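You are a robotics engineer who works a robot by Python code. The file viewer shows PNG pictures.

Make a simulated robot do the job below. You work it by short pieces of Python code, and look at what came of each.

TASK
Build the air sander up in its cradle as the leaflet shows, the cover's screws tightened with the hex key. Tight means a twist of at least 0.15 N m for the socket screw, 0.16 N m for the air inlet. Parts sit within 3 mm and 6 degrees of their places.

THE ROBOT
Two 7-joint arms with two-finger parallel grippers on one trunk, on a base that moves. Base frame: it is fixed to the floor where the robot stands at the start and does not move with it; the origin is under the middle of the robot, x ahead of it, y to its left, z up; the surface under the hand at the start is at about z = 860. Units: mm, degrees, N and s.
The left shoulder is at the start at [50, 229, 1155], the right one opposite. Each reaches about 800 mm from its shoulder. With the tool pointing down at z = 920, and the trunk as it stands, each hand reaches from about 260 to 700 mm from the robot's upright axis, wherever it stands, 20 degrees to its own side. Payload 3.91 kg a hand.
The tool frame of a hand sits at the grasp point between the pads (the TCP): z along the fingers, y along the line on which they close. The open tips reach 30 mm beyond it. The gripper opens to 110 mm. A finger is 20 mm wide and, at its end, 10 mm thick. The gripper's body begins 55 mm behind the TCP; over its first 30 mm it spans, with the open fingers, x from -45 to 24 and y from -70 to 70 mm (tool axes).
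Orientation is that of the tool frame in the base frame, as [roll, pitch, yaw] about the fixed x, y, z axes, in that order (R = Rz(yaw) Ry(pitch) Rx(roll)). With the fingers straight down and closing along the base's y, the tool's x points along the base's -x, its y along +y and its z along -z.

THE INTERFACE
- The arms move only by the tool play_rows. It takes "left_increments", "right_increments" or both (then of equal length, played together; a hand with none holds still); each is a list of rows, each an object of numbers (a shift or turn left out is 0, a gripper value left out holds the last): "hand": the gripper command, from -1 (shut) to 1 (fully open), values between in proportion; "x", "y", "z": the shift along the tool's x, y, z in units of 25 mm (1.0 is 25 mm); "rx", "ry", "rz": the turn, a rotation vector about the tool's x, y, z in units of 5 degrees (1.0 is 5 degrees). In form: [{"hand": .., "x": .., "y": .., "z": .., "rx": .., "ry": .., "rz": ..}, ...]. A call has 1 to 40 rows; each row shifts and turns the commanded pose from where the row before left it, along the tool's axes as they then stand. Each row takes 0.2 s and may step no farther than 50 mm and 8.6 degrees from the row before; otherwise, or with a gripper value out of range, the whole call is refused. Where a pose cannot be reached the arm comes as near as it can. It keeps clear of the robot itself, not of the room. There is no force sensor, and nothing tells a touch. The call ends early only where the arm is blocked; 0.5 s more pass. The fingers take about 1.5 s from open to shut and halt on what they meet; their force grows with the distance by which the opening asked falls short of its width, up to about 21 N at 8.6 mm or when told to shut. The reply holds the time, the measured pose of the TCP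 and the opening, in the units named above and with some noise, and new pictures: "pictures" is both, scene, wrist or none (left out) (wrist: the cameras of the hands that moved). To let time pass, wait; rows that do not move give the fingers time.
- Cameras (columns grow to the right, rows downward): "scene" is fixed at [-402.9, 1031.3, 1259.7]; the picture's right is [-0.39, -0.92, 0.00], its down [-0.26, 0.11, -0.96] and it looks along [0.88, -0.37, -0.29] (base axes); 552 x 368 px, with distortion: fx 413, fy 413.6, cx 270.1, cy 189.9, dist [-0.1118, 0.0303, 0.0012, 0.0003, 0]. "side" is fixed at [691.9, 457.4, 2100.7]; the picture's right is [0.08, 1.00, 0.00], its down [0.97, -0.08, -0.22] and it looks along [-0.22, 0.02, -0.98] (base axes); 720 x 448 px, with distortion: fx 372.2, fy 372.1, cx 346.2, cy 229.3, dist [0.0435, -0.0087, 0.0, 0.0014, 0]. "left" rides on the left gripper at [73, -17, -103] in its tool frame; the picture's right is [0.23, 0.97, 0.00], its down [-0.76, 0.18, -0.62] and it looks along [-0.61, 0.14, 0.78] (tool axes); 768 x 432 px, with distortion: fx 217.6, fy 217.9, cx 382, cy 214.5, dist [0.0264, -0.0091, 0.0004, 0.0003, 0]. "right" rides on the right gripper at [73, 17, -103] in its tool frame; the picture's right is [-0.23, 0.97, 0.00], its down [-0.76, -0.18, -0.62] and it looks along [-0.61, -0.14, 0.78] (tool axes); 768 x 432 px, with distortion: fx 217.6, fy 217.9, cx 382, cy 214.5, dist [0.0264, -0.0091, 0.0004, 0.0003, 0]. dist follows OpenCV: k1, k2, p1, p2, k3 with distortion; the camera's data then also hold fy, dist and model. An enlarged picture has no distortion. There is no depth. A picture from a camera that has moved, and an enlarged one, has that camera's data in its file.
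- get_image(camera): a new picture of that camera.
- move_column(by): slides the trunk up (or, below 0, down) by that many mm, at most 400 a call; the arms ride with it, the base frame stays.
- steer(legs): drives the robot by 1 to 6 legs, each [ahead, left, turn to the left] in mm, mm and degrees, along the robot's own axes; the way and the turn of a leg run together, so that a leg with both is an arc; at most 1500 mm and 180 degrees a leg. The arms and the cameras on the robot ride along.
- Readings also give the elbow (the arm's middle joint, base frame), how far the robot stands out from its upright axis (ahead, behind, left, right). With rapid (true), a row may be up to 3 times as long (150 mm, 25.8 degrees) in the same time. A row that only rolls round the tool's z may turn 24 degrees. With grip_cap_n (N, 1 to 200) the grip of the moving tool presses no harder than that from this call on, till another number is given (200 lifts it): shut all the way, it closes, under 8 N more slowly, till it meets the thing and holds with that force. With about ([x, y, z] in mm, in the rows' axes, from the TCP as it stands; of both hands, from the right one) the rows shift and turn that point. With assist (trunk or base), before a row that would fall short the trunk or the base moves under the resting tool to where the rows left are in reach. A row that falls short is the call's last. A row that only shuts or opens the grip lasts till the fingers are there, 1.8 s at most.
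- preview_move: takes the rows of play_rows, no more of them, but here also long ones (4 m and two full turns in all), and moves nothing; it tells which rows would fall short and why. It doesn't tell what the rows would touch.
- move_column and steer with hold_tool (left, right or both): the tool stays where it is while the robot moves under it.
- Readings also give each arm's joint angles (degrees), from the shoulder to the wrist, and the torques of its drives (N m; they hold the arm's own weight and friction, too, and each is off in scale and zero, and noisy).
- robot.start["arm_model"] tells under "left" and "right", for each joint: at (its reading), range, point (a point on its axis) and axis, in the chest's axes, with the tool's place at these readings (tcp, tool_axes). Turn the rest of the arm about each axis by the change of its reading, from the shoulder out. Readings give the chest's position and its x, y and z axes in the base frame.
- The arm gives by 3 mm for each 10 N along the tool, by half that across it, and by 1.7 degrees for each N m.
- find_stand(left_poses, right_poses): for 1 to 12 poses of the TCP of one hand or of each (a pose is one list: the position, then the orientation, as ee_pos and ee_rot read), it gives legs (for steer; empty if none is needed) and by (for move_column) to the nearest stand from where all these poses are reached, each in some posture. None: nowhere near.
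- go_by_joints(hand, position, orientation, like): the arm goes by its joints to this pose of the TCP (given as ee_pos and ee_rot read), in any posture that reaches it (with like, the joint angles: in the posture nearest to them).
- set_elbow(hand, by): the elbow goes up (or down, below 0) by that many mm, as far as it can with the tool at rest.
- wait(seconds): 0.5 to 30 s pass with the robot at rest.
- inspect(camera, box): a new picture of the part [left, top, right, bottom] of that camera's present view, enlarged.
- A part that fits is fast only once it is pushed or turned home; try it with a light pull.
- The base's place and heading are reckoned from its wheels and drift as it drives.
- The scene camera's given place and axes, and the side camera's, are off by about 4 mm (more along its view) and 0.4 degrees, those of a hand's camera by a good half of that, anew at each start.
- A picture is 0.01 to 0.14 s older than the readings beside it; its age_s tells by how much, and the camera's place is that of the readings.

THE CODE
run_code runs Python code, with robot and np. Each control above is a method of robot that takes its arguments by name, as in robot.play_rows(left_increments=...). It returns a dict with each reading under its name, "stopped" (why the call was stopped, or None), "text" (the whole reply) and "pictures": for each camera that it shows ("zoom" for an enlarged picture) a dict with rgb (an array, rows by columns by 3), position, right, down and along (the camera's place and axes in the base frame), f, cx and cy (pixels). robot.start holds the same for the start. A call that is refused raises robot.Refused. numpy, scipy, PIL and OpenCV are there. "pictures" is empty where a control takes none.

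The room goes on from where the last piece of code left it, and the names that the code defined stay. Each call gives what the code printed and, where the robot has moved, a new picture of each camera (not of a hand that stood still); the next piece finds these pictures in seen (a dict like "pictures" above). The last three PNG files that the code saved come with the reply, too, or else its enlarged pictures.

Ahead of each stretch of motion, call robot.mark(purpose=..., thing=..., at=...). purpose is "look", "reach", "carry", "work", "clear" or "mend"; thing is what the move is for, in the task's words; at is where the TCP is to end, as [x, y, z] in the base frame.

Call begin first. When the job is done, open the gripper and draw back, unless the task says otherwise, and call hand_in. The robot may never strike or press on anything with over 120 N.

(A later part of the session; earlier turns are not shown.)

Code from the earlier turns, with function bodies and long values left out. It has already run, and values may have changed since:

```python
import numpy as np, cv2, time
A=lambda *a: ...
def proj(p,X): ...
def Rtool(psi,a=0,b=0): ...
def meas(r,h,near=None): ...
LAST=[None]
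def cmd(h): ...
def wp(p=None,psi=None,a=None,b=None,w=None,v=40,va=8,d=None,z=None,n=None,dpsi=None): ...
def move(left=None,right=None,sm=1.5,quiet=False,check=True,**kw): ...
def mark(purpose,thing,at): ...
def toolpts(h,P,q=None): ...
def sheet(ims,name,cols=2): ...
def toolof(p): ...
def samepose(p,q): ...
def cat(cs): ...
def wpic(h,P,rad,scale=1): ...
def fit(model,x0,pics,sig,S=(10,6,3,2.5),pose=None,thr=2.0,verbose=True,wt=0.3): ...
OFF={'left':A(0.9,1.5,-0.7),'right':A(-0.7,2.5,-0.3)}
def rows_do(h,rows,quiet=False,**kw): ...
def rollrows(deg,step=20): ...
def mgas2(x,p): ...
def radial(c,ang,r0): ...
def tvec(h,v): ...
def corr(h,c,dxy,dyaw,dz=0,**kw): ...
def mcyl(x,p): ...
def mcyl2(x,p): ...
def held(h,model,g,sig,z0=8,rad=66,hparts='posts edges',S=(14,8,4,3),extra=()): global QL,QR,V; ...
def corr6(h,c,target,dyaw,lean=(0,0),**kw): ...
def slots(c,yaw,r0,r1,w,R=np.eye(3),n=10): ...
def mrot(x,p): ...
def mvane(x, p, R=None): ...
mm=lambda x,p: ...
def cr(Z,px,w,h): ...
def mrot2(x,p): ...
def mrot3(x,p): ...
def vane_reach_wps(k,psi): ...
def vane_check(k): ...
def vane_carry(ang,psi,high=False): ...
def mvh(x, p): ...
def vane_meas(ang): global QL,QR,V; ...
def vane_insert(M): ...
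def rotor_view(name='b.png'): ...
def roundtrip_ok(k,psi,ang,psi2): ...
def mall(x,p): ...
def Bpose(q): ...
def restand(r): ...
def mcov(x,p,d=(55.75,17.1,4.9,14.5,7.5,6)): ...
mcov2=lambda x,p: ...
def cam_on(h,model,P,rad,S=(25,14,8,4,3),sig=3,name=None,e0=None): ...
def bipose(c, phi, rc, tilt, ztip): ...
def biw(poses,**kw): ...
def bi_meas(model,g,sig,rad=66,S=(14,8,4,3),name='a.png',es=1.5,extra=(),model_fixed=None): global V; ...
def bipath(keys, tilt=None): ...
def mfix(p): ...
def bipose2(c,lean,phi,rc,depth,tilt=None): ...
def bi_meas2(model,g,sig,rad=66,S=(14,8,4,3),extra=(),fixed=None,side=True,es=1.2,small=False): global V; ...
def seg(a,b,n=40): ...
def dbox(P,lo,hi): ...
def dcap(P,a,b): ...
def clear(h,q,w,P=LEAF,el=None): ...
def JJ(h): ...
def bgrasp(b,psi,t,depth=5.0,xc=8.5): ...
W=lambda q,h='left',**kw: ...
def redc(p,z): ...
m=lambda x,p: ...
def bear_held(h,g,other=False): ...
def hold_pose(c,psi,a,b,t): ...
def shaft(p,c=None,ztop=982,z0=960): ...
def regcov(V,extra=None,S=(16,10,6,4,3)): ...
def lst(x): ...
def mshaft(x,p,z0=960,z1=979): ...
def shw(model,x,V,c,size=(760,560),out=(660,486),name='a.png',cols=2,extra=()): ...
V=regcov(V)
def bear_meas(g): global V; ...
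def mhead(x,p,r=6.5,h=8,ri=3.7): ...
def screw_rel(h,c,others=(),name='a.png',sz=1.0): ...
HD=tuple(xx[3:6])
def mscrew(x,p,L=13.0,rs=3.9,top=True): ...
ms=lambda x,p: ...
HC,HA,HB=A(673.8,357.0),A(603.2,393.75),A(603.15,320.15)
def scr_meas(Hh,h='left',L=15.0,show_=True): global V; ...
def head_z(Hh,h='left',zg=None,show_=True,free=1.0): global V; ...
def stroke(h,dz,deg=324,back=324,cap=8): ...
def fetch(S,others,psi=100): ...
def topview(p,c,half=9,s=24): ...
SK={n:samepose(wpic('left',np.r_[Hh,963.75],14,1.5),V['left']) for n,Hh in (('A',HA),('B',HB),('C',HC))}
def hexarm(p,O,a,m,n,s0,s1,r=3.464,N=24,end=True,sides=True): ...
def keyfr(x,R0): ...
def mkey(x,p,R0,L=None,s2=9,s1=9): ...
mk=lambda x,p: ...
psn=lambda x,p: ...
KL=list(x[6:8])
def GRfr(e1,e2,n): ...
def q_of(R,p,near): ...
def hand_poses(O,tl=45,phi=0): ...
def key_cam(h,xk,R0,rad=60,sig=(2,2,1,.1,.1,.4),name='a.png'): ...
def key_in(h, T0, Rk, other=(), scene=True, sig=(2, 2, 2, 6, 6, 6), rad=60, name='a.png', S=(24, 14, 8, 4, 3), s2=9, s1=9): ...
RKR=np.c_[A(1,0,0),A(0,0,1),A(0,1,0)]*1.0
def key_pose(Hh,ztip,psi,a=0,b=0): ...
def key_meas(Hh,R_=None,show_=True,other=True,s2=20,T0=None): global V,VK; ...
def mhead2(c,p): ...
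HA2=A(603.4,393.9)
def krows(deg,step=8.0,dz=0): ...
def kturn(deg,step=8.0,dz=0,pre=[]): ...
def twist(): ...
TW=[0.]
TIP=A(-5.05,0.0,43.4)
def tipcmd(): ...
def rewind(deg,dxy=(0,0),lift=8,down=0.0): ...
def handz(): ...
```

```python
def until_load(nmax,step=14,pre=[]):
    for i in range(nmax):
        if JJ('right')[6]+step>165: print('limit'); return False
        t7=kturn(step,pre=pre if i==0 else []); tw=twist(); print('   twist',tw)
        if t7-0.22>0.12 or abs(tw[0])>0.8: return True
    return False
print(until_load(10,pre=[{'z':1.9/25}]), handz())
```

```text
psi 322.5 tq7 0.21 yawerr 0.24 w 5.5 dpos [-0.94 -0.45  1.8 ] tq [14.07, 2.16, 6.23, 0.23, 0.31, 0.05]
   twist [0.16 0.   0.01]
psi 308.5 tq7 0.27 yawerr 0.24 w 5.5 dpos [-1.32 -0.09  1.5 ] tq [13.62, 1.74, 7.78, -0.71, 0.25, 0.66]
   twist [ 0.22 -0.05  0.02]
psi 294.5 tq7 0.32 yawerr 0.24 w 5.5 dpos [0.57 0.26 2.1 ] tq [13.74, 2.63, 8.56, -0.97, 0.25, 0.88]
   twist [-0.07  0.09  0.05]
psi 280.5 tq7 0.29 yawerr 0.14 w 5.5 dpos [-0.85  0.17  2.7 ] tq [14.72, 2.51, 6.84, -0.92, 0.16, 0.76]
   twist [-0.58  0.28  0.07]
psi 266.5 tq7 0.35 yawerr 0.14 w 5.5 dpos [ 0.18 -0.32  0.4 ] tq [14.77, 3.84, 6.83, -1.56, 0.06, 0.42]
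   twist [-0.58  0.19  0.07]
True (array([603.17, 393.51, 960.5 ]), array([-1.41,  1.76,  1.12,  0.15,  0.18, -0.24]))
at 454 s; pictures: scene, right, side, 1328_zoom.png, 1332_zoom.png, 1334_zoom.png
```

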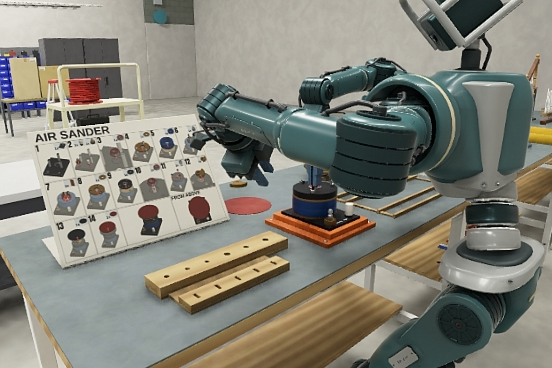

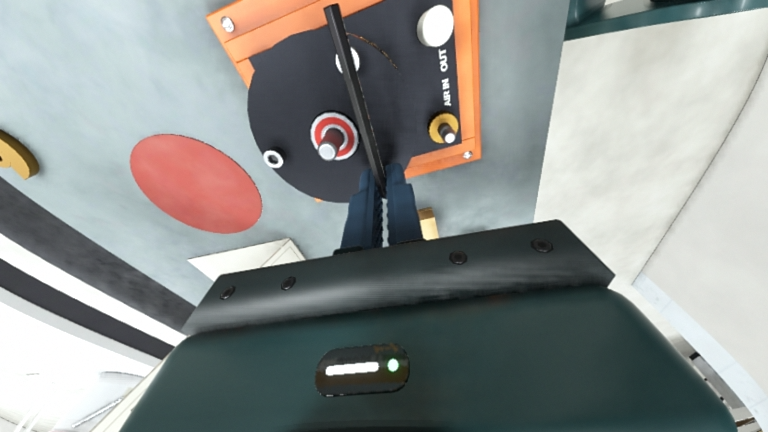

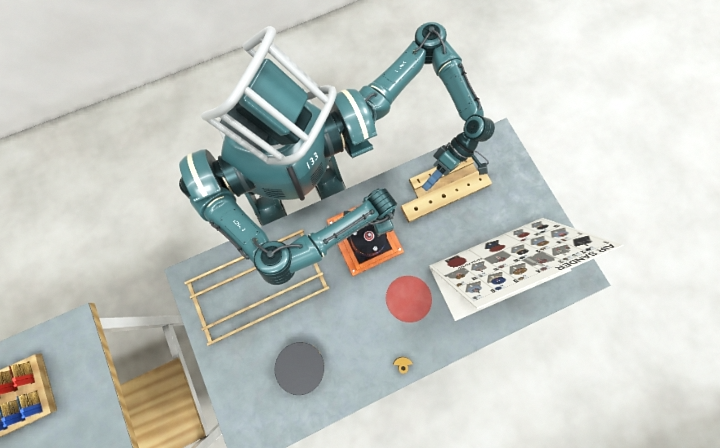

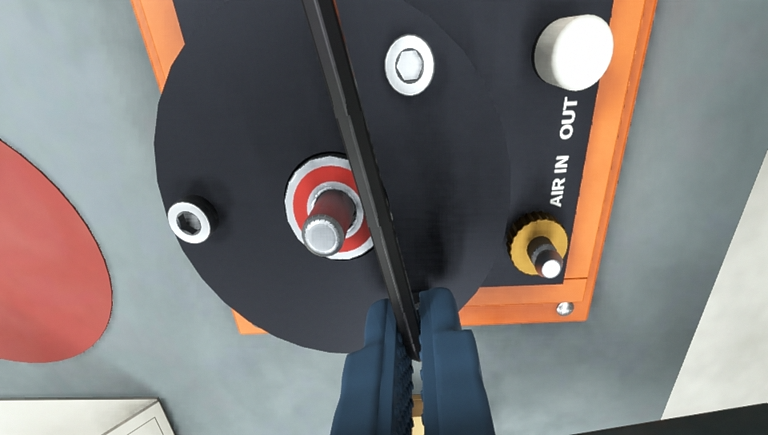

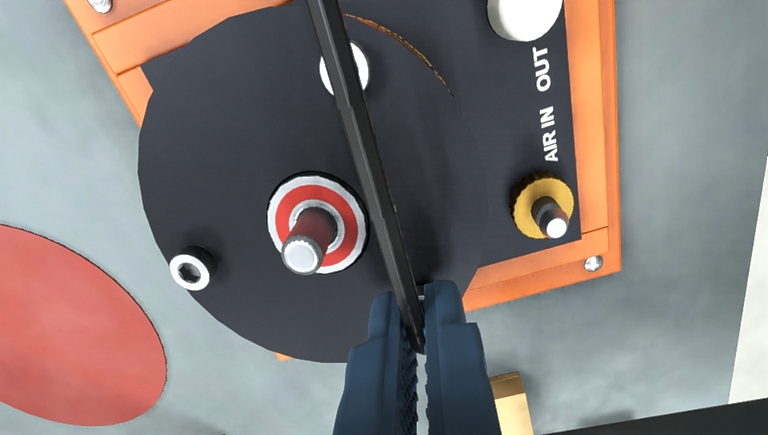

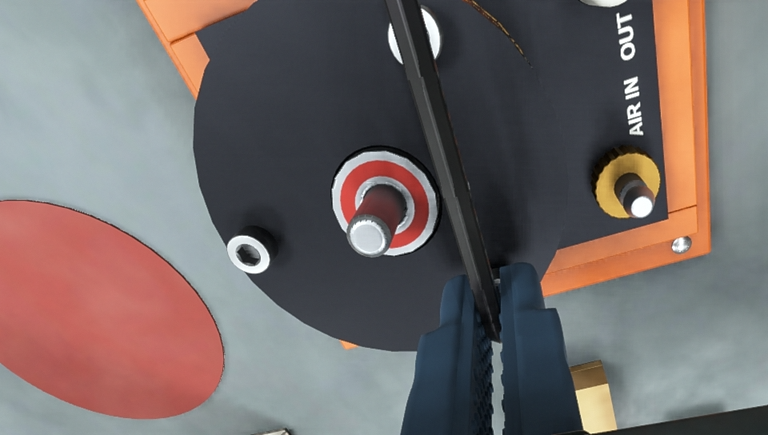

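```python
def tighten(nmax,step=8,goal=0.27):
    for i in range(nmax):
        if JJ('right')[6]+step>165: print('limit'); return False
        t7=kturn(step); tw=twist(); print('   twist',tw)
        if t7-0.22>goal or abs(tw[0])>3.5: return True
    return False
print(tighten(4), handz())
```

```text
psi 258.5 tq7 0.36 yawerr 0.34 w 5.5 dpos [-0.82  0.18  2.3 ] tq [13.77, 3.72, 6.89, -1.47, 0.08, 0.17]
   twist [-0.7   0.21  0.08]
psi 250.5 tq7 0.28 yawerr 0.14 w 5.5 dpos [-1.99 -0.41  1.8 ] tq [13.84, 3.36, 6.86, -1.17, 0.07, 0.15]
   twist [-0.9   0.23  0.06]
psi 242.5 tq7 0.34 yawerr 0.04 w 5.5 dpos [-0.71  0.78  1.1 ] tq [14.75, 4.15, 6.29, -0.93, 0.22, 0.28]
   twist [-1.05  0.22  0.05]
psi 234.5 tq7 0.33 yawerr 0.24 w 5.5 dpos [-0.41  1.68  0.9 ] tq [13.63, 3.76, 7.05, -1.76, 0.17, 0.32]
   twist [ 0.66 -0.32 -0.03]
False (array([603.22, 393.71, 960.2 ]), array([-1.37,  1.7 ,  0.8 ,  0.4 , -0.  , -0.27]))
at 456 s; pictures: scene, right, side, 1347_zoom.png, 1351_zoom.png, 1353_zoom.png
```

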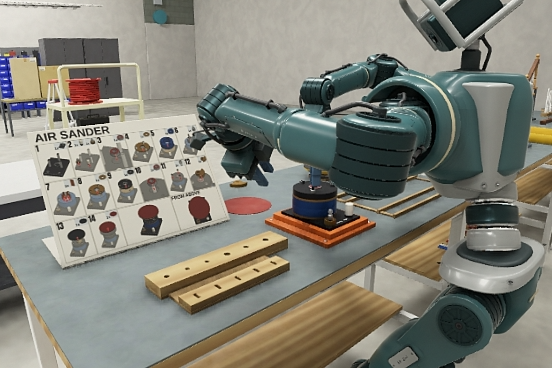

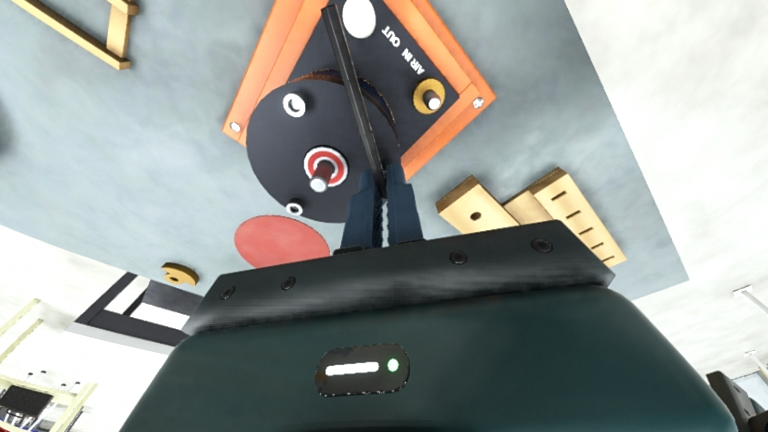

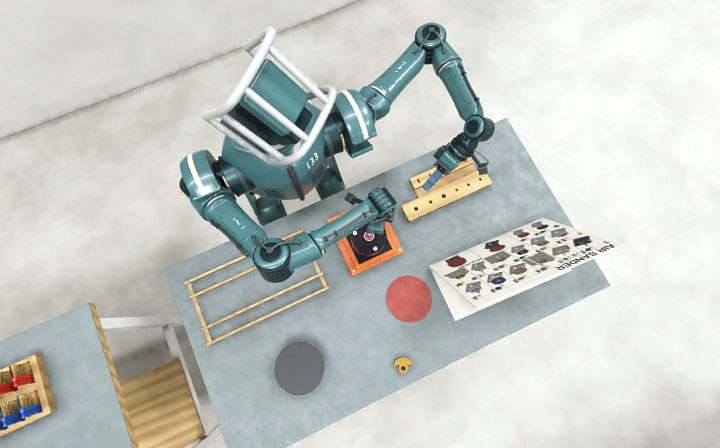

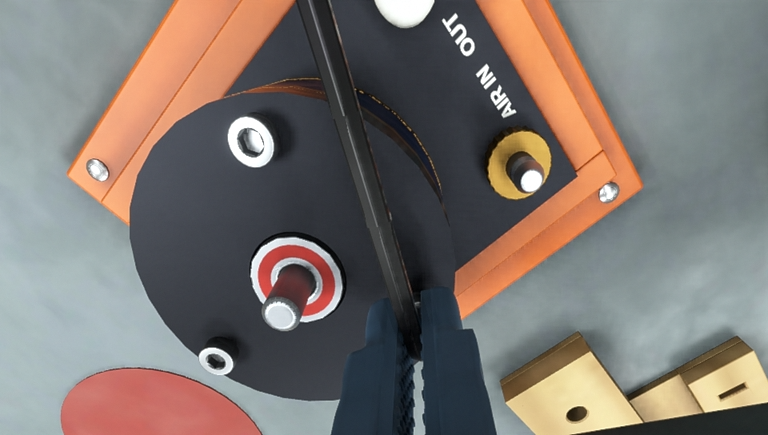

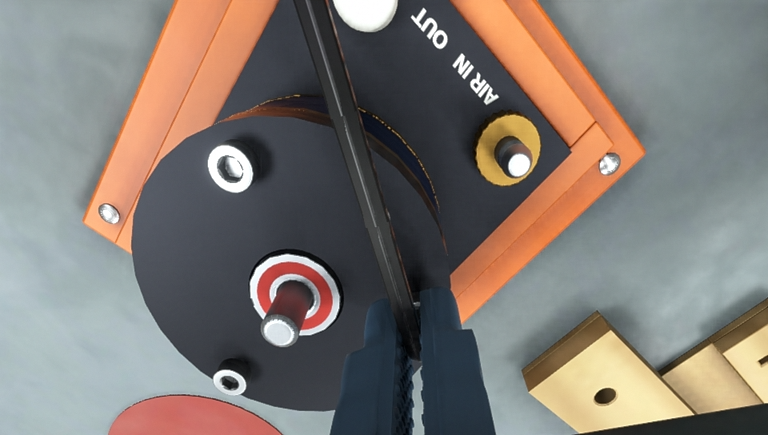

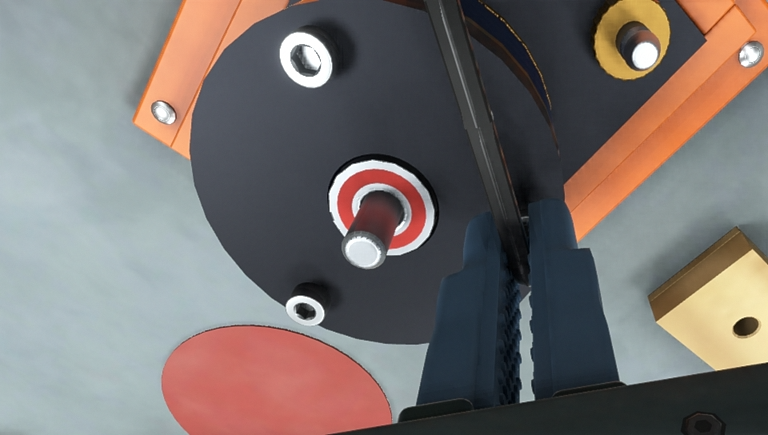

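```python
r=robot.get_image(camera='scene'); print([k for k in r.keys()])
x,az=key_meas(HA2)
p=V['scene']; xx=fit(lambda x,p:mhead2(x,p)[1:],np.r_[HA2,963.5],[p],[.3,.3,1],S=(6,4,3))
fit(lambda x,p:mhead2(x,p)[1:],np.r_[HB,963.75],[p],[.3,.3,1],S=(6,4,3))
TW[0]=-1; print(twist())
```

```text
['stopped', 'text', 'taken', 'pictures']
left tool-cmd [ 0.58  3.57 -0.63 -0.19  0.04 -0.1 ]
right tool-cmd [-1.37  1.7   0.87  0.41 -0.   -0.27]
tip [603.31 393.91 961.17] off [-0.09  0.01] az 236.34 vs hand 1.43 axis [ 0.02  0.02 -1.  ] tip in tool [-5.27  0.04 42.5 ]
fit [603.38 393.9  963.14] 
   +- [0.24 0.25 0.18] | n 44 of 46 inl 0.93 med 0.33
fit [603.16 320.16 963.61] 
   +- [0.24 0.26 0.2 ] | n 37 of 46 inl 0.78 med 0.30
[ 0.67 -0.32 -0.03]
at 456 s; pictures: a.png
```

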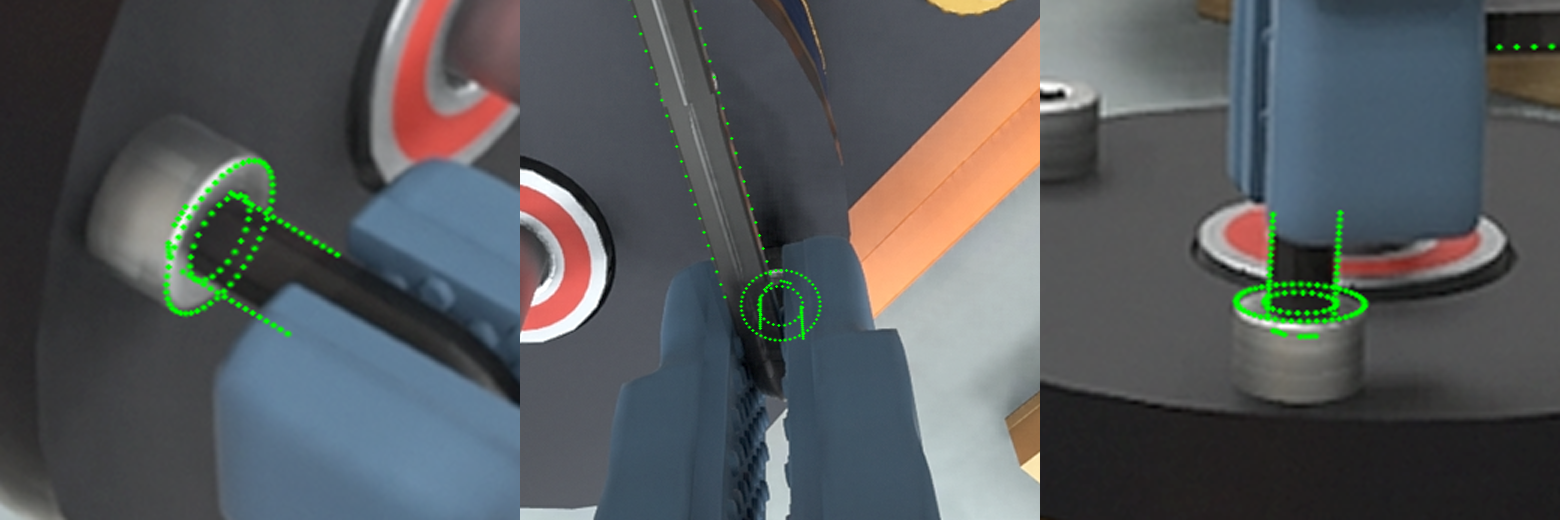

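```python
def twist():
    q0=cmd('right')+np.r_[OFF['right'],0,0,0]; P=wpic('right',toolpts('right',(40,0,11),q0),55,1); q=toolof(P); R=Rtool(*q[3:]); R0=R@RKR
    O=q[:3]+R@(TIP-A(0,0,KL[1])); best=None
    def m(x,p):
        xx=np.r_[O+R@A(0,x[1],0),R[:,2]*x[0]]; Ok,e1,e2,n=keyfr(xx,R0); return hexarm(p,Ok,e1,e2,n,20,KL[0],N=50,end=False)
    g=cv2.GaussianBlur(P['rgb'].astype('float32'),(0,0),1.0); gm=np.sqrt(sum(cv2.Sobel(g[...,c],5,1,0)**2+cv2.Sobel(g[...,c],5,0,1)**2 for c in range(3))); gm=np.sqrt(gm)
    sc={}
    for tw in np.arange(-14,4,0.1):
        for dy in np.arange(-.6,.61,.2):
            px=proj(P,cat(m([tw,dy],P))[0]); ok=(px[:,1]>2)&(px[:,1]<gm.shape[0]-2)
            sc[(tw,dy)]=cv2.remap(gm,px[ok,0].astype('float32')[None],px[ok,1].astype('float32')[None],1).mean()
    k=max(sc,key=sc.get); TW[0]=k[0]; return A(k)
print(twist())
print(tighten(5,step=12), handz())
```

```text
[-1.5  0.6]
psi 222.5 tq7 0.38 yawerr 0.54 w 5.6 dpos [-1.53 -0.25  1.8 ] tq [13.05, 3.72, 6.73, -1.88, 0.25, 0.27]
   twist [-1.3  0.2]
psi 210.5 tq7 0.43 yawerr 0.44 w 5.6 dpos [-0.41 -1.49  1.4 ] tq [14.55, 3.74, 6.34, -1.35, 0.25, -0.08]
   twist [-1.6  0.2]
psi 198.5 tq7 0.39 yawerr 0.14 w 5.6 dpos [-0.67  0.67  1.3 ] tq [14.38, 3.6, 6.38, -2.21, 0.3, -0.04]
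   twist [-2.1  0.4]
psi 186.5 tq7 0.47 yawerr 0.34 w 5.5 dpos [-0.61  0.97  1.5 ] tq [13.25, 4.81, 5.76, -2.23, 0.07, -0.38]
   twist [-2.7  0.4]
psi 174.5 tq7 0.41 yawerr 0.54 w 5.5 dpos [-0.17 -0.67  0.1 ] tq [14.66, 4.76, 5.15, -2.58, -0.02, -0.54]
   twist [-3.   0.4]
False (array([603.76, 394.07, 959.35]), array([-0.96,  1.84, -0.04,  0.51,  0.13, -0.41]))
at 460 s; pictures: scene, right, side, 1385_zoom.png, 1389_zoom.png, 1391_zoom.png
```

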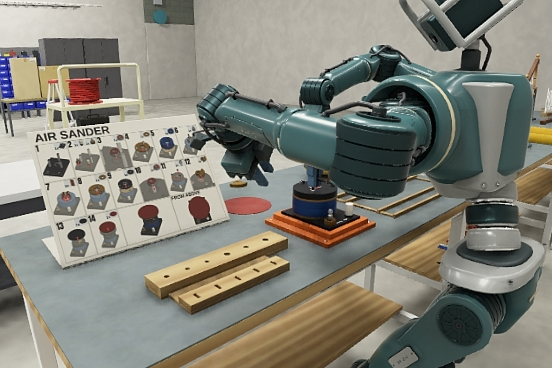

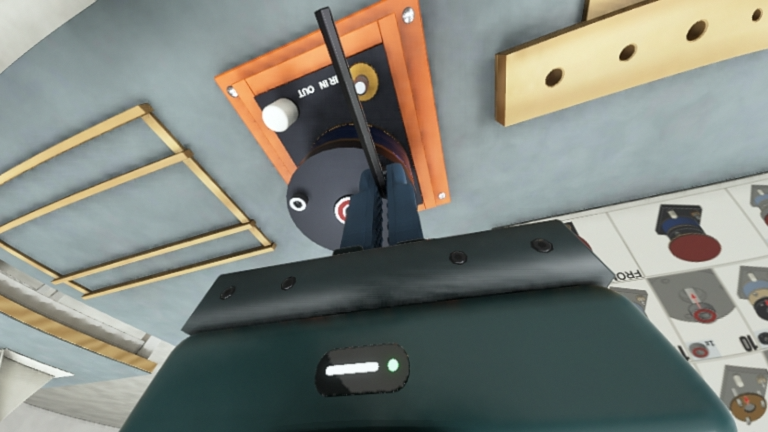

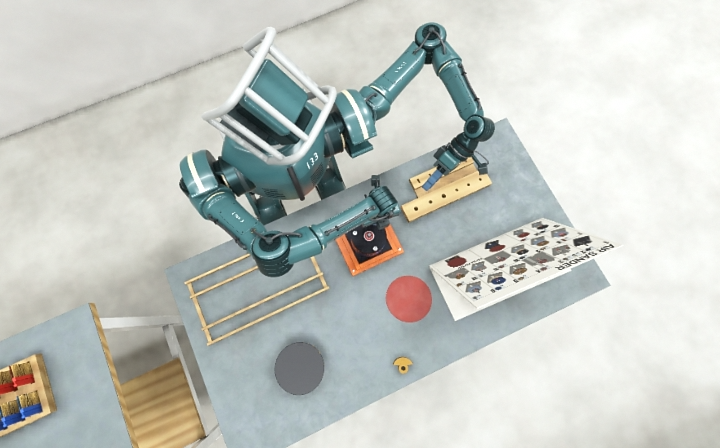

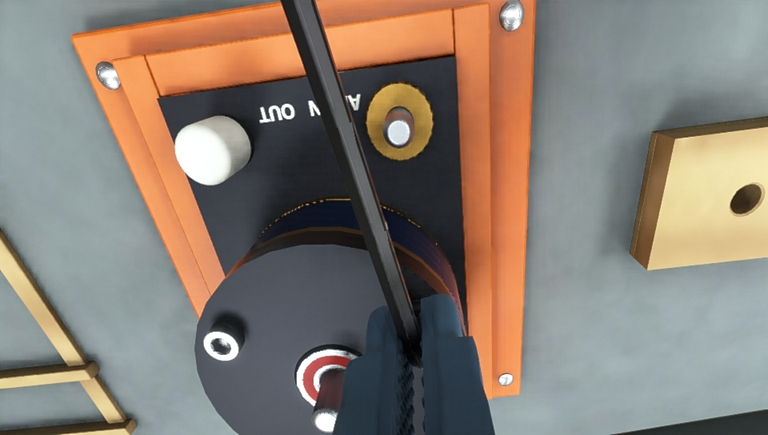

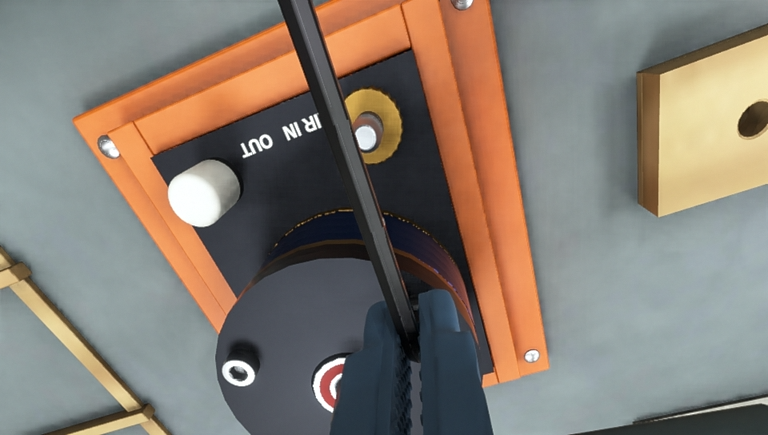

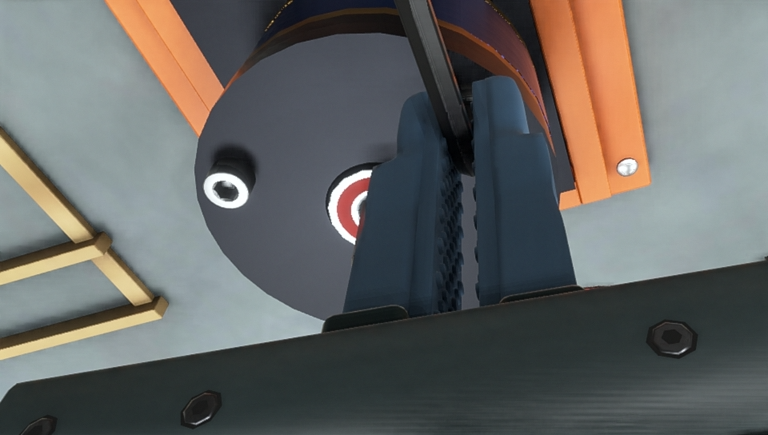

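```python
def avg_t(n=4):
    T=[];Y=[]
    for i in range(n):
        r=robot.wait(seconds=0.5); LAST[0]=r; T.append(r['right_joint torques'][6]); Y.append((meas(r,'right')[3]-cmd('right')[3]+180)%360-180)
    print('tq7',T,'mean %.3f'%np.mean(T),'yaw %.2f'%np.mean(Y),'j7',JJ('right')[6])
t7=kturn(30,7.5); print(twist()); avg_t(3)
x,az=key_meas(HA2)
p=V['scene']; xx=fit(lambda x,p:mhead2(x,p)[1:],np.r_[HA2,963.0],[p],[.3,.3,1],S=(6,4,3))
```

```text
psi 144.5 tq7 0.5 yawerr 0.44 w 6.2 dpos [-1.29 -0.39  0.4 ] tq [13.38, 4.23, 5.59, -2.37, 0.51, -0.14]
[-4.8  0.6]
tq7 [0.47, 0.49, 0.52] mean 0.493 yaw 0.40 j7 131.4
left tool-cmd [ 0.62  3.53 -0.48 -0.18  0.02 -0.08]
right tool-cmd [-1.43  1.71  0.46  0.53  0.26 -0.37]
tip [603.39 393.99 961.1 ] off [-0.01  0.09] az 144.11 vs hand -0.92 axis [ 0.    0.01 -1.  ] tip in tool [-5.03  0.03 42.14]
fit [603.38 393.89 962.92] 
   +- [0.24 0.26 0.17] | n 40 of 46 inl 0.88 med 0.30
at 463 s; pictures: scene, right, side, a.png
```

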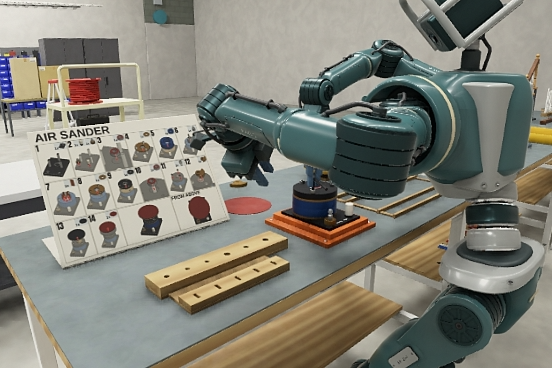

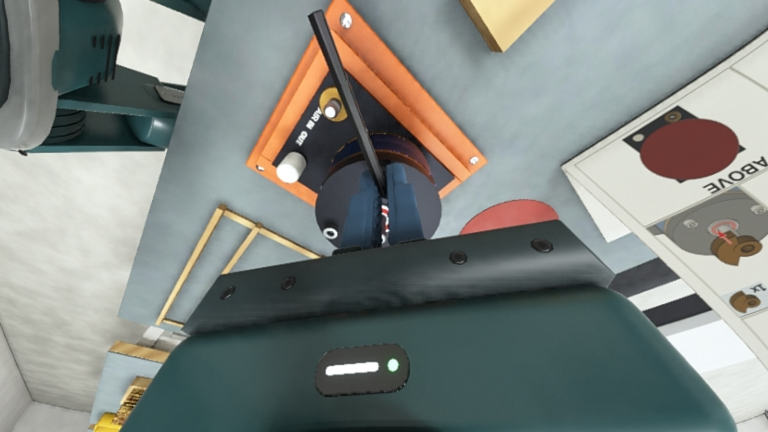

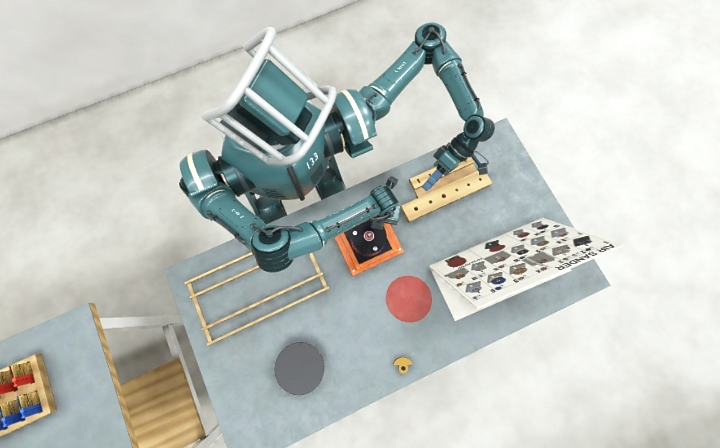

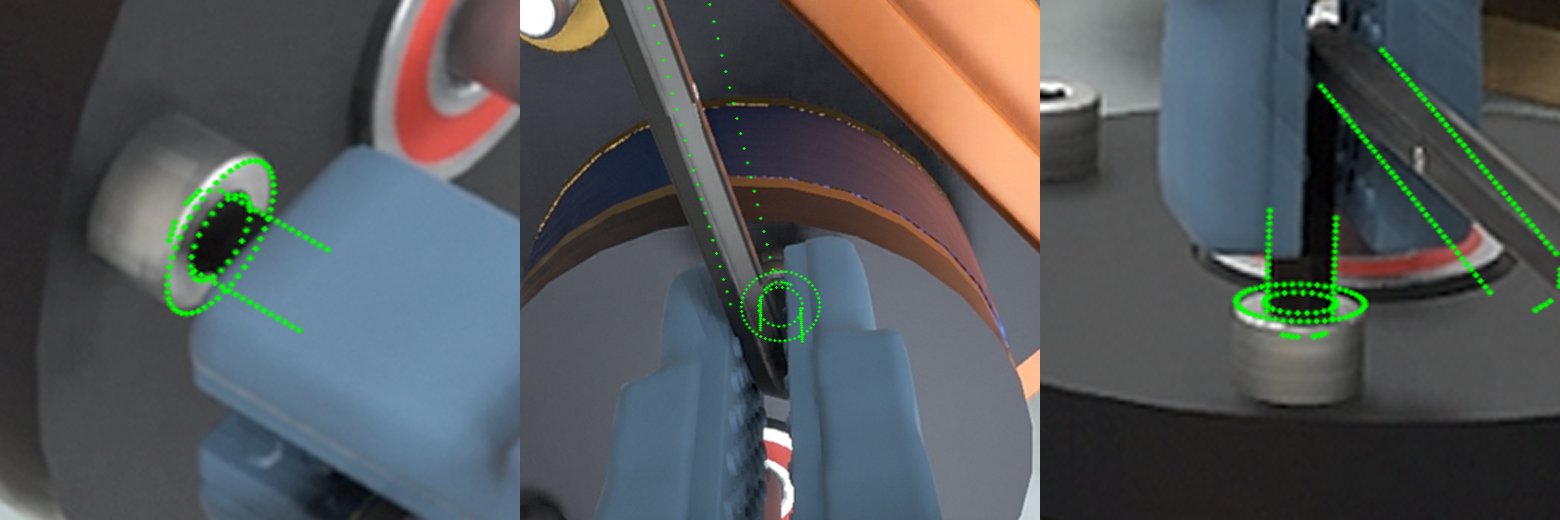

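```python
rows_do('right',krows(-7,4)+[{'z':-4/25},{'z':-6/25}],quiet=True)
def key_to(Hh,psi,zt=966.0,zmid=976,tipoff=None):
    off=OFF['right'] if tipoff is None else tipoff
    t0=tipcmd()+off; ps0=cmd('right')[3]; tm=(t0[:2]+Hh)/2
    Wk=lambda c,z,ps,**kw: wp(p=key_pose(c,z,ps)[:3]-off,psi=ps,a=0,b=0,va=8.4,**kw)
    move(right=[Wk(t0[:2]*.85+Hh*.15,zmid,ps0+16,n=2),Wk(Hh,zmid-2,ps0+48,n=4)],sm=0.8,quiet=True)
    rest=psi-16-cmd('right')[3]
    rows_do('right',rollrows(-rest,23),quiet=True)
    move(right=[Wk(Hh,zt+3,psi,n=2),Wk(Hh,zt,psi,n=2)],sm=0.7)
HB2=A(603.15,320.2); HC2=A(673.9,356.95)
mark('carry','hex key',key_pose(HB2,966,62.5)[:3])
key_to(HB2,422.5,tipoff=A(-1.2,1.9,0.4))
x,az=key_meas(HB2); print(twist())
SK['A2']=samepose(wpic('right',np.r_[HA2,963],14,1.5),V['right']); SK['C2']=samepose(wpic('right',np.r_[HC2,963.6],14,1.5),V['right'])
sheet([topview(SK['A2'],np.r_[HA2,962.95]),topview(SK['C2'],np.r_[HC2,963.6])],'b.png',2)
```

```text
t=469.5 right cmd [ 606.68  322.78 1009.    422.5    -0.      0.  ] err [-1.28 -0.49  1.6  -0.06 -0.1   0.2 ] w 5.3 
    j [  95.6   -4.3  -85.4   99.4   96.3  -93.1 -138.3] tq [15.88  1.96  8.51 -0.54 -0.01  0.22  0.2 ]
left tool-cmd [ 0.72  3.91 -0.38 -0.19  0.01 -0.09]
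right tool-cmd [-1.62  1.71 -0.23  0.15  0.1   0.23]
tip [602.37 320.11 965.54] off [-0.78 -0.09] az 62.93 vs hand 0.28 axis [-0.01 -0.01 -1.  ] tip in tool [-5.2  -0.2  43.22]
[-0.5  0. ]
at 470 s; pictures: scene, right, side, a.png, b.png
```

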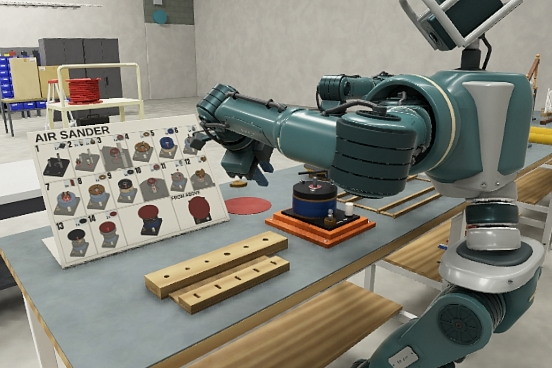

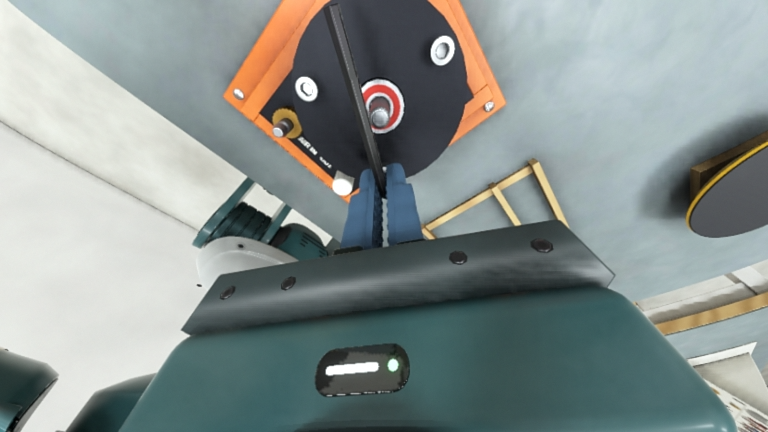

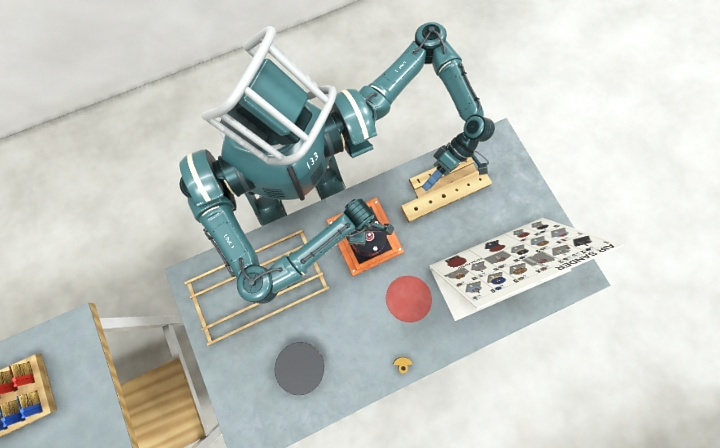

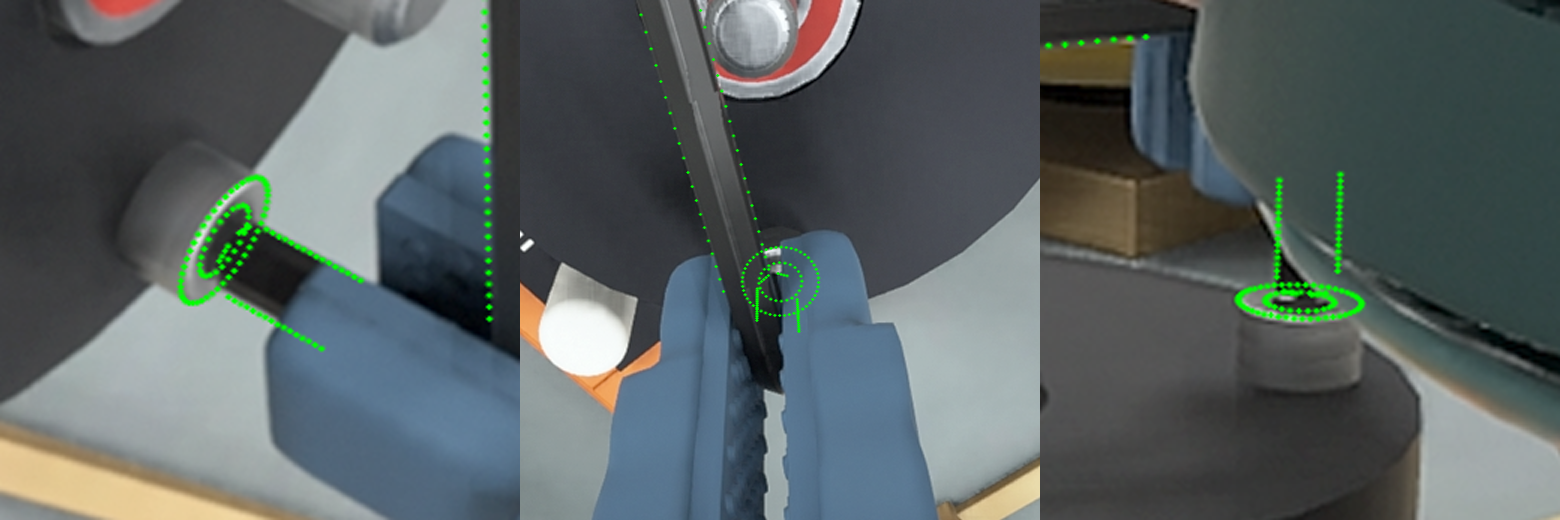

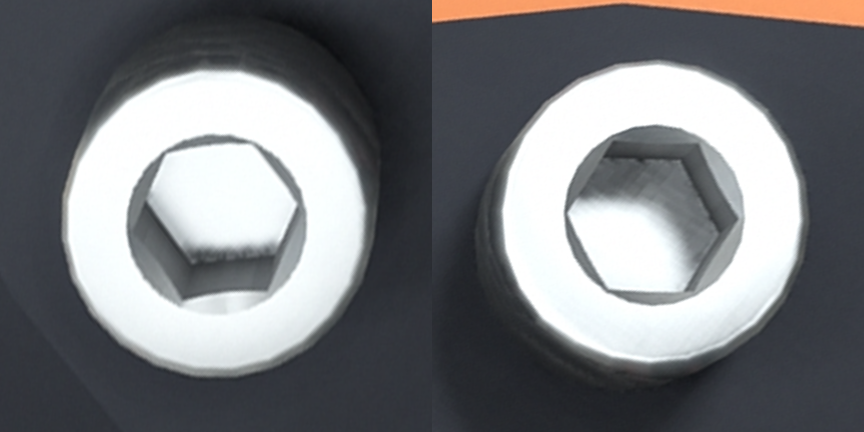

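```python
mark('work','socket screw (hex key)',cmd('right')[:3]-A(0,0,6))
move(right=[wp(d=(0.75,0.15,-0.6),n=2),wp(d=(0,0,-3.0),n=3)],sm=0.6)
print(handz())
```

```text
t=471.0 right cmd [ 607.43  322.93 1005.4   422.5    -0.      0.  ] err [-2.05  0.21  0.5  -0.06 -0.1   0.2 ] w 5.3 
    j [  95.2   -4.3  -85.7   99.4   95.9  -92.8 -138.3] tq [15.69  1.4   7.9  -0.76 -0.1   0.11  0.23]
(array([603.41, 320.34, 961.97]), array([-1.6 ,  1.84, -0.03,  0.09,  0.01,  0.15]))
at 471 s; pictures: scene, right, side, 1439_zoom.png
```

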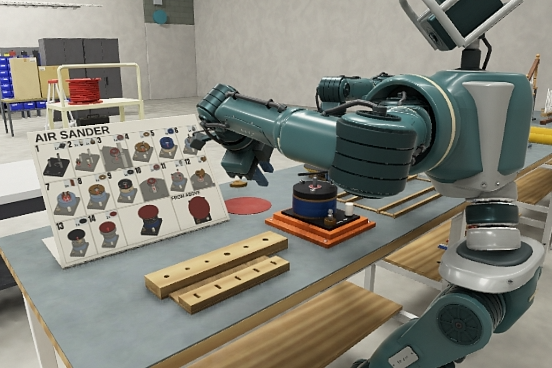

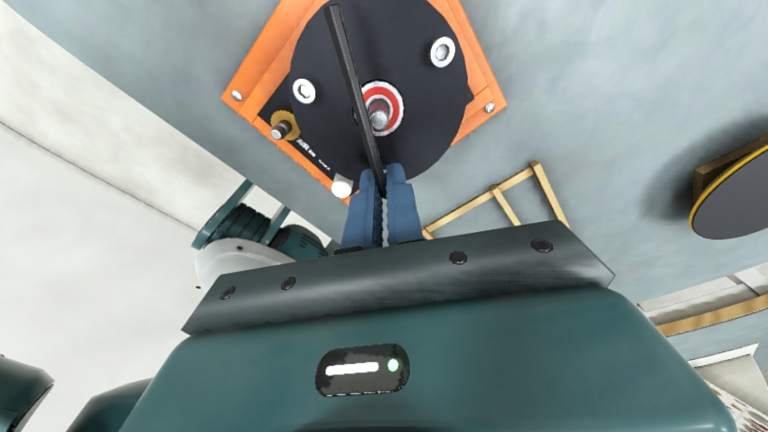

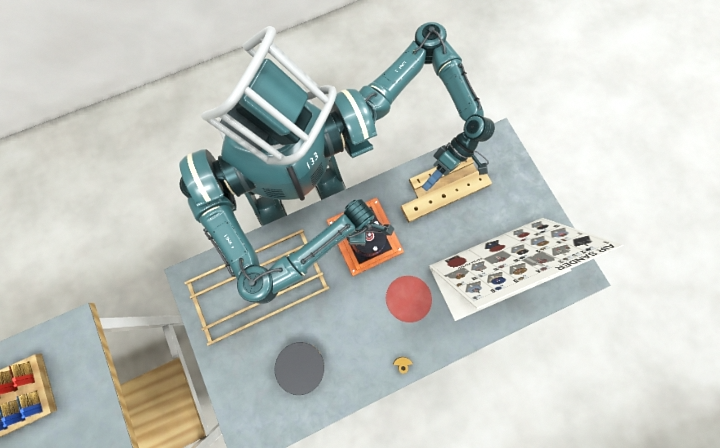

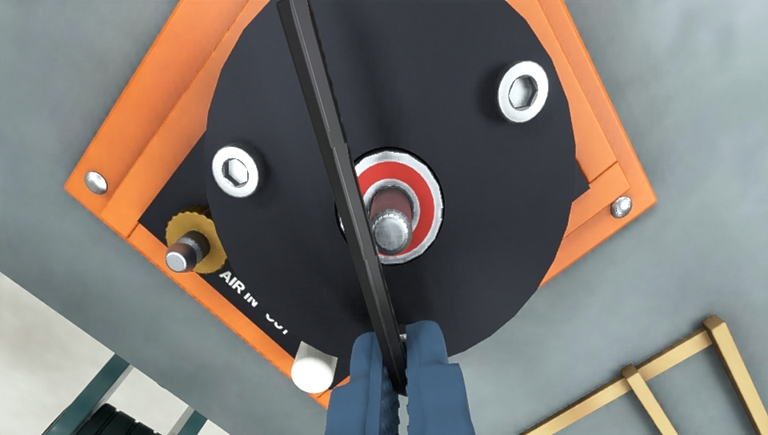

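```python
t7=kturn(150,8.4,dz=0.5,pre=[{'z':1.5/25}]*2); print(twist(),handz()); avg_t(2)
```

```text
psi 272.5 tq7 0.31 yawerr 0.04 w 5.3 dpos [-0.4  -0.28  1.4 ] tq [15.51, 2.55, 8.49, -2.14, -0.02, 0.25]
[-1.5  0.4] (array([603.01, 320.54, 958.63]), array([-1.85,  2.17,  0.14,  0.27,  0.09, -0.28]))
tq7 [0.27, 0.29] mean 0.280 yaw 0.29 j7 10.8
at 476 s; pictures: scene, right, side, 1444_zoom.png, 1446_zoom.png
```

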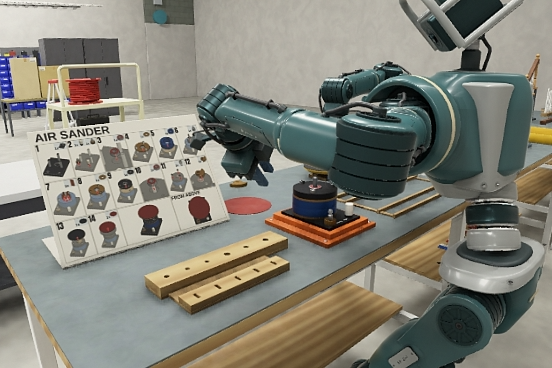

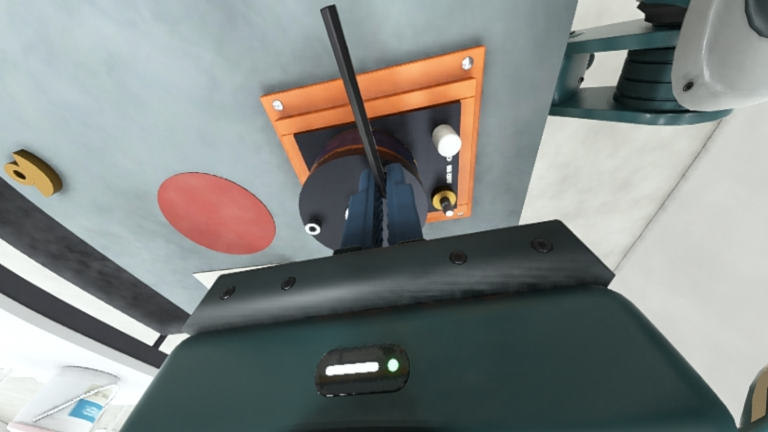

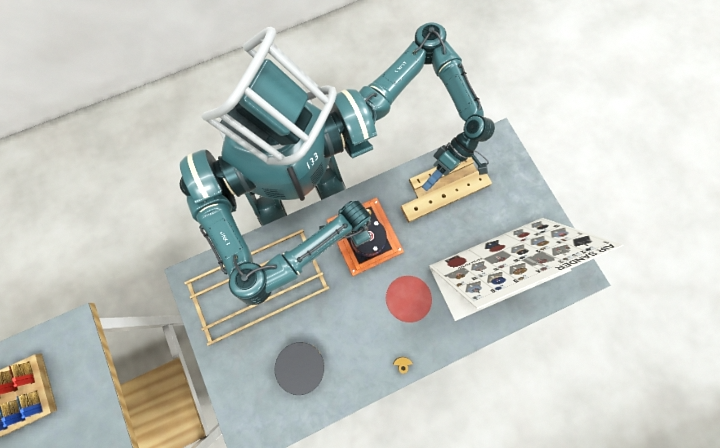

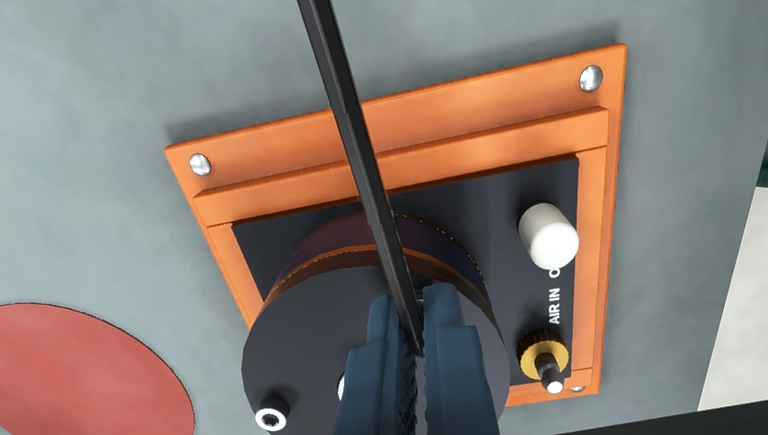

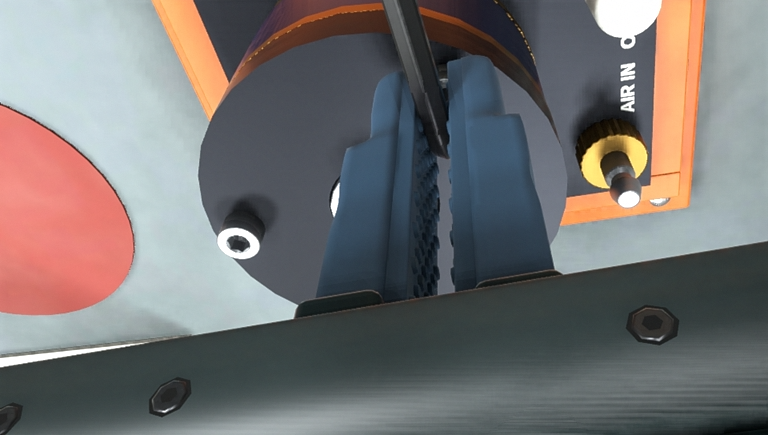

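```python
t7=kturn(80,8,dz=0.2); tw=twist(); print(tw)
for i in range(3):
    if t7>0.48 or tw[0]<-4.3 or JJ('right')[6]>145: break
    t7=kturn(20,7); tw=twist(); print(tw)
avg_t(3); print(handz())
```

```text
psi 192.5 tq7 0.44 yawerr 0.64 w 10.8 dpos [ 2.22 -2.7   0.4 ] tq [14.18, -0.03, 9.24, -1.21, 0.97, 1.62]
[-14.   -0.6]
tq7 [0.55, 0.52, 0.48] mean 0.517 yaw 0.34 j7 90.3
(array([605.48, 318.61, 959.13]), array([ 0.47,  0.01,  0.84,  0.54,  0.07, -0.17]))
at 480 s; pictures: scene, right, side, 1453_zoom.png, 1458_zoom.png
```

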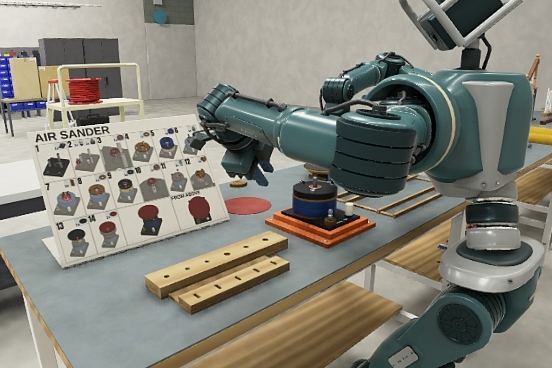

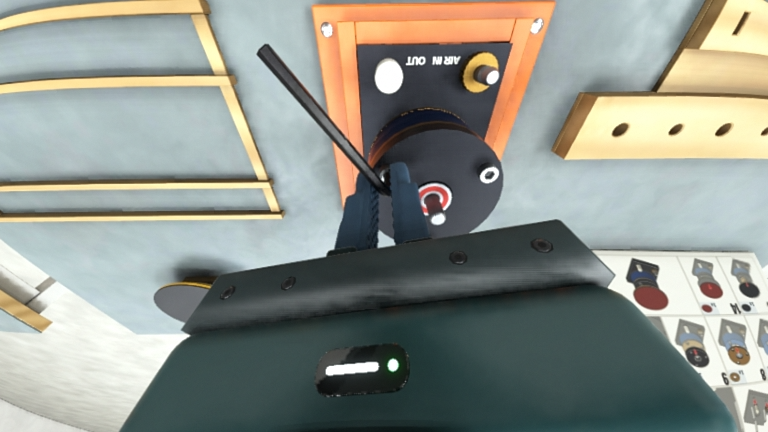

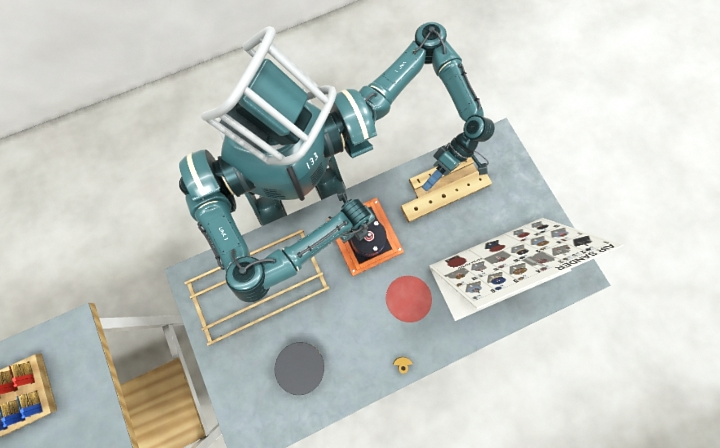

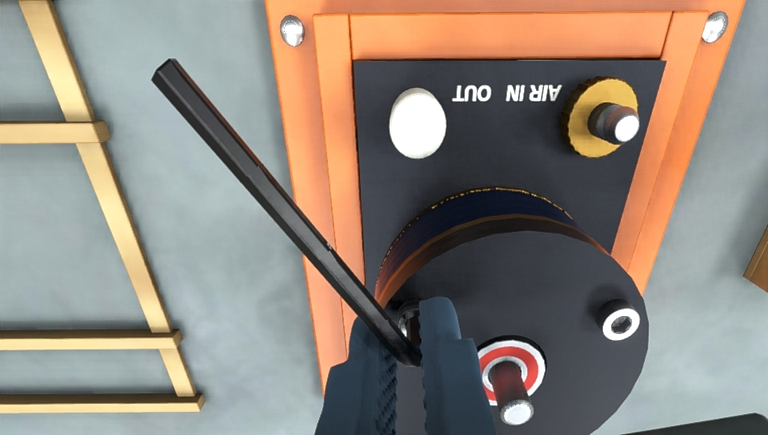

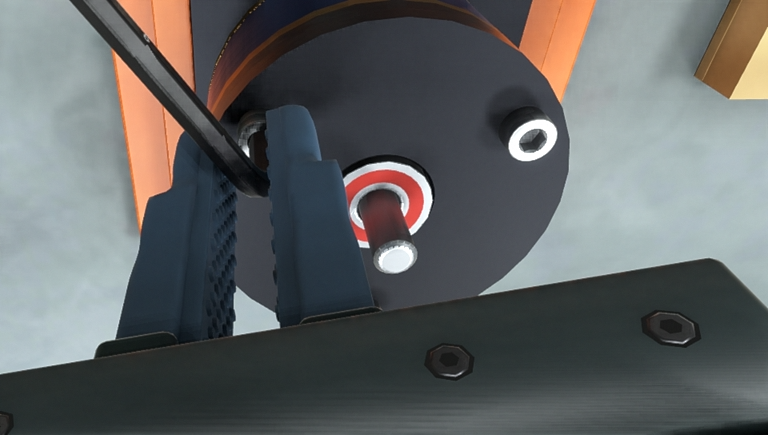

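```python
def twist(lo=-14,hi=4,dyr=.6):
    q0=cmd('right')+np.r_[OFF['right'],0,0,0]; P=wpic('right',toolpts('right',(40,0,11),q0),55,1); q=toolof(P); R=Rtool(*q[3:]); R0=R@RKR
    O=q[:3]+R@(TIP-A(0,0,KL[1]))
    def m(x,p):
        xx=np.r_[O+R@A(0,x[1],0),R[:,2]*x[0]]; Ok,e1,e2,n=keyfr(xx,R0); return hexarm(p,Ok,e1,e2,n,20,KL[0]-8,N=50,end=False)
    g=cv2.GaussianBlur(P['rgb'].astype('float32'),(0,0),1.0); gm=np.sqrt(np.sqrt(sum(cv2.Sobel(g[...,c],5,1,0)**2+cv2.Sobel(g[...,c],5,0,1)**2 for c in range(3))))
    sc={}
    for tw in np.arange(lo,hi,0.15):
        for dy in np.arange(-dyr,dyr+.01,.3):
            px=proj(P,cat(m([tw,dy],P))[0]); ok=(px[:,1]>2)&(px[:,1]<gm.shape[0]-2)
            sc[(tw,dy)]=cv2.remap(gm,px[ok,0].astype('float32')[None],px[ok,1].astype('float32')[None],1).mean()
    k=max(sc,key=sc.get); TW[0]=k[0]; return A(k)
tw=twist(-32,-12,3); print(tw)
t7=kturn(tw[0]-2.5,6); print(twist(-8,4,1.2),handz())
```

```text
[-22.7   3. ]
psi 217.7 tq7 0.21 yawerr -0.36 w 5.6 dpos [0.4 1.3 1.1] tq [14.73, 2.57, 7.9, -0.7, 0.9, -0.44]
[-1.1  0. ] (array([604.42, 321.57, 959.16]), array([-0.72,  2.76,  0.83, -0.27, -0.33, -0.38]))
at 482 s; pictures: scene, right, side, 1461_zoom.png, 1465_zoom.png, 1467_zoom.png
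```

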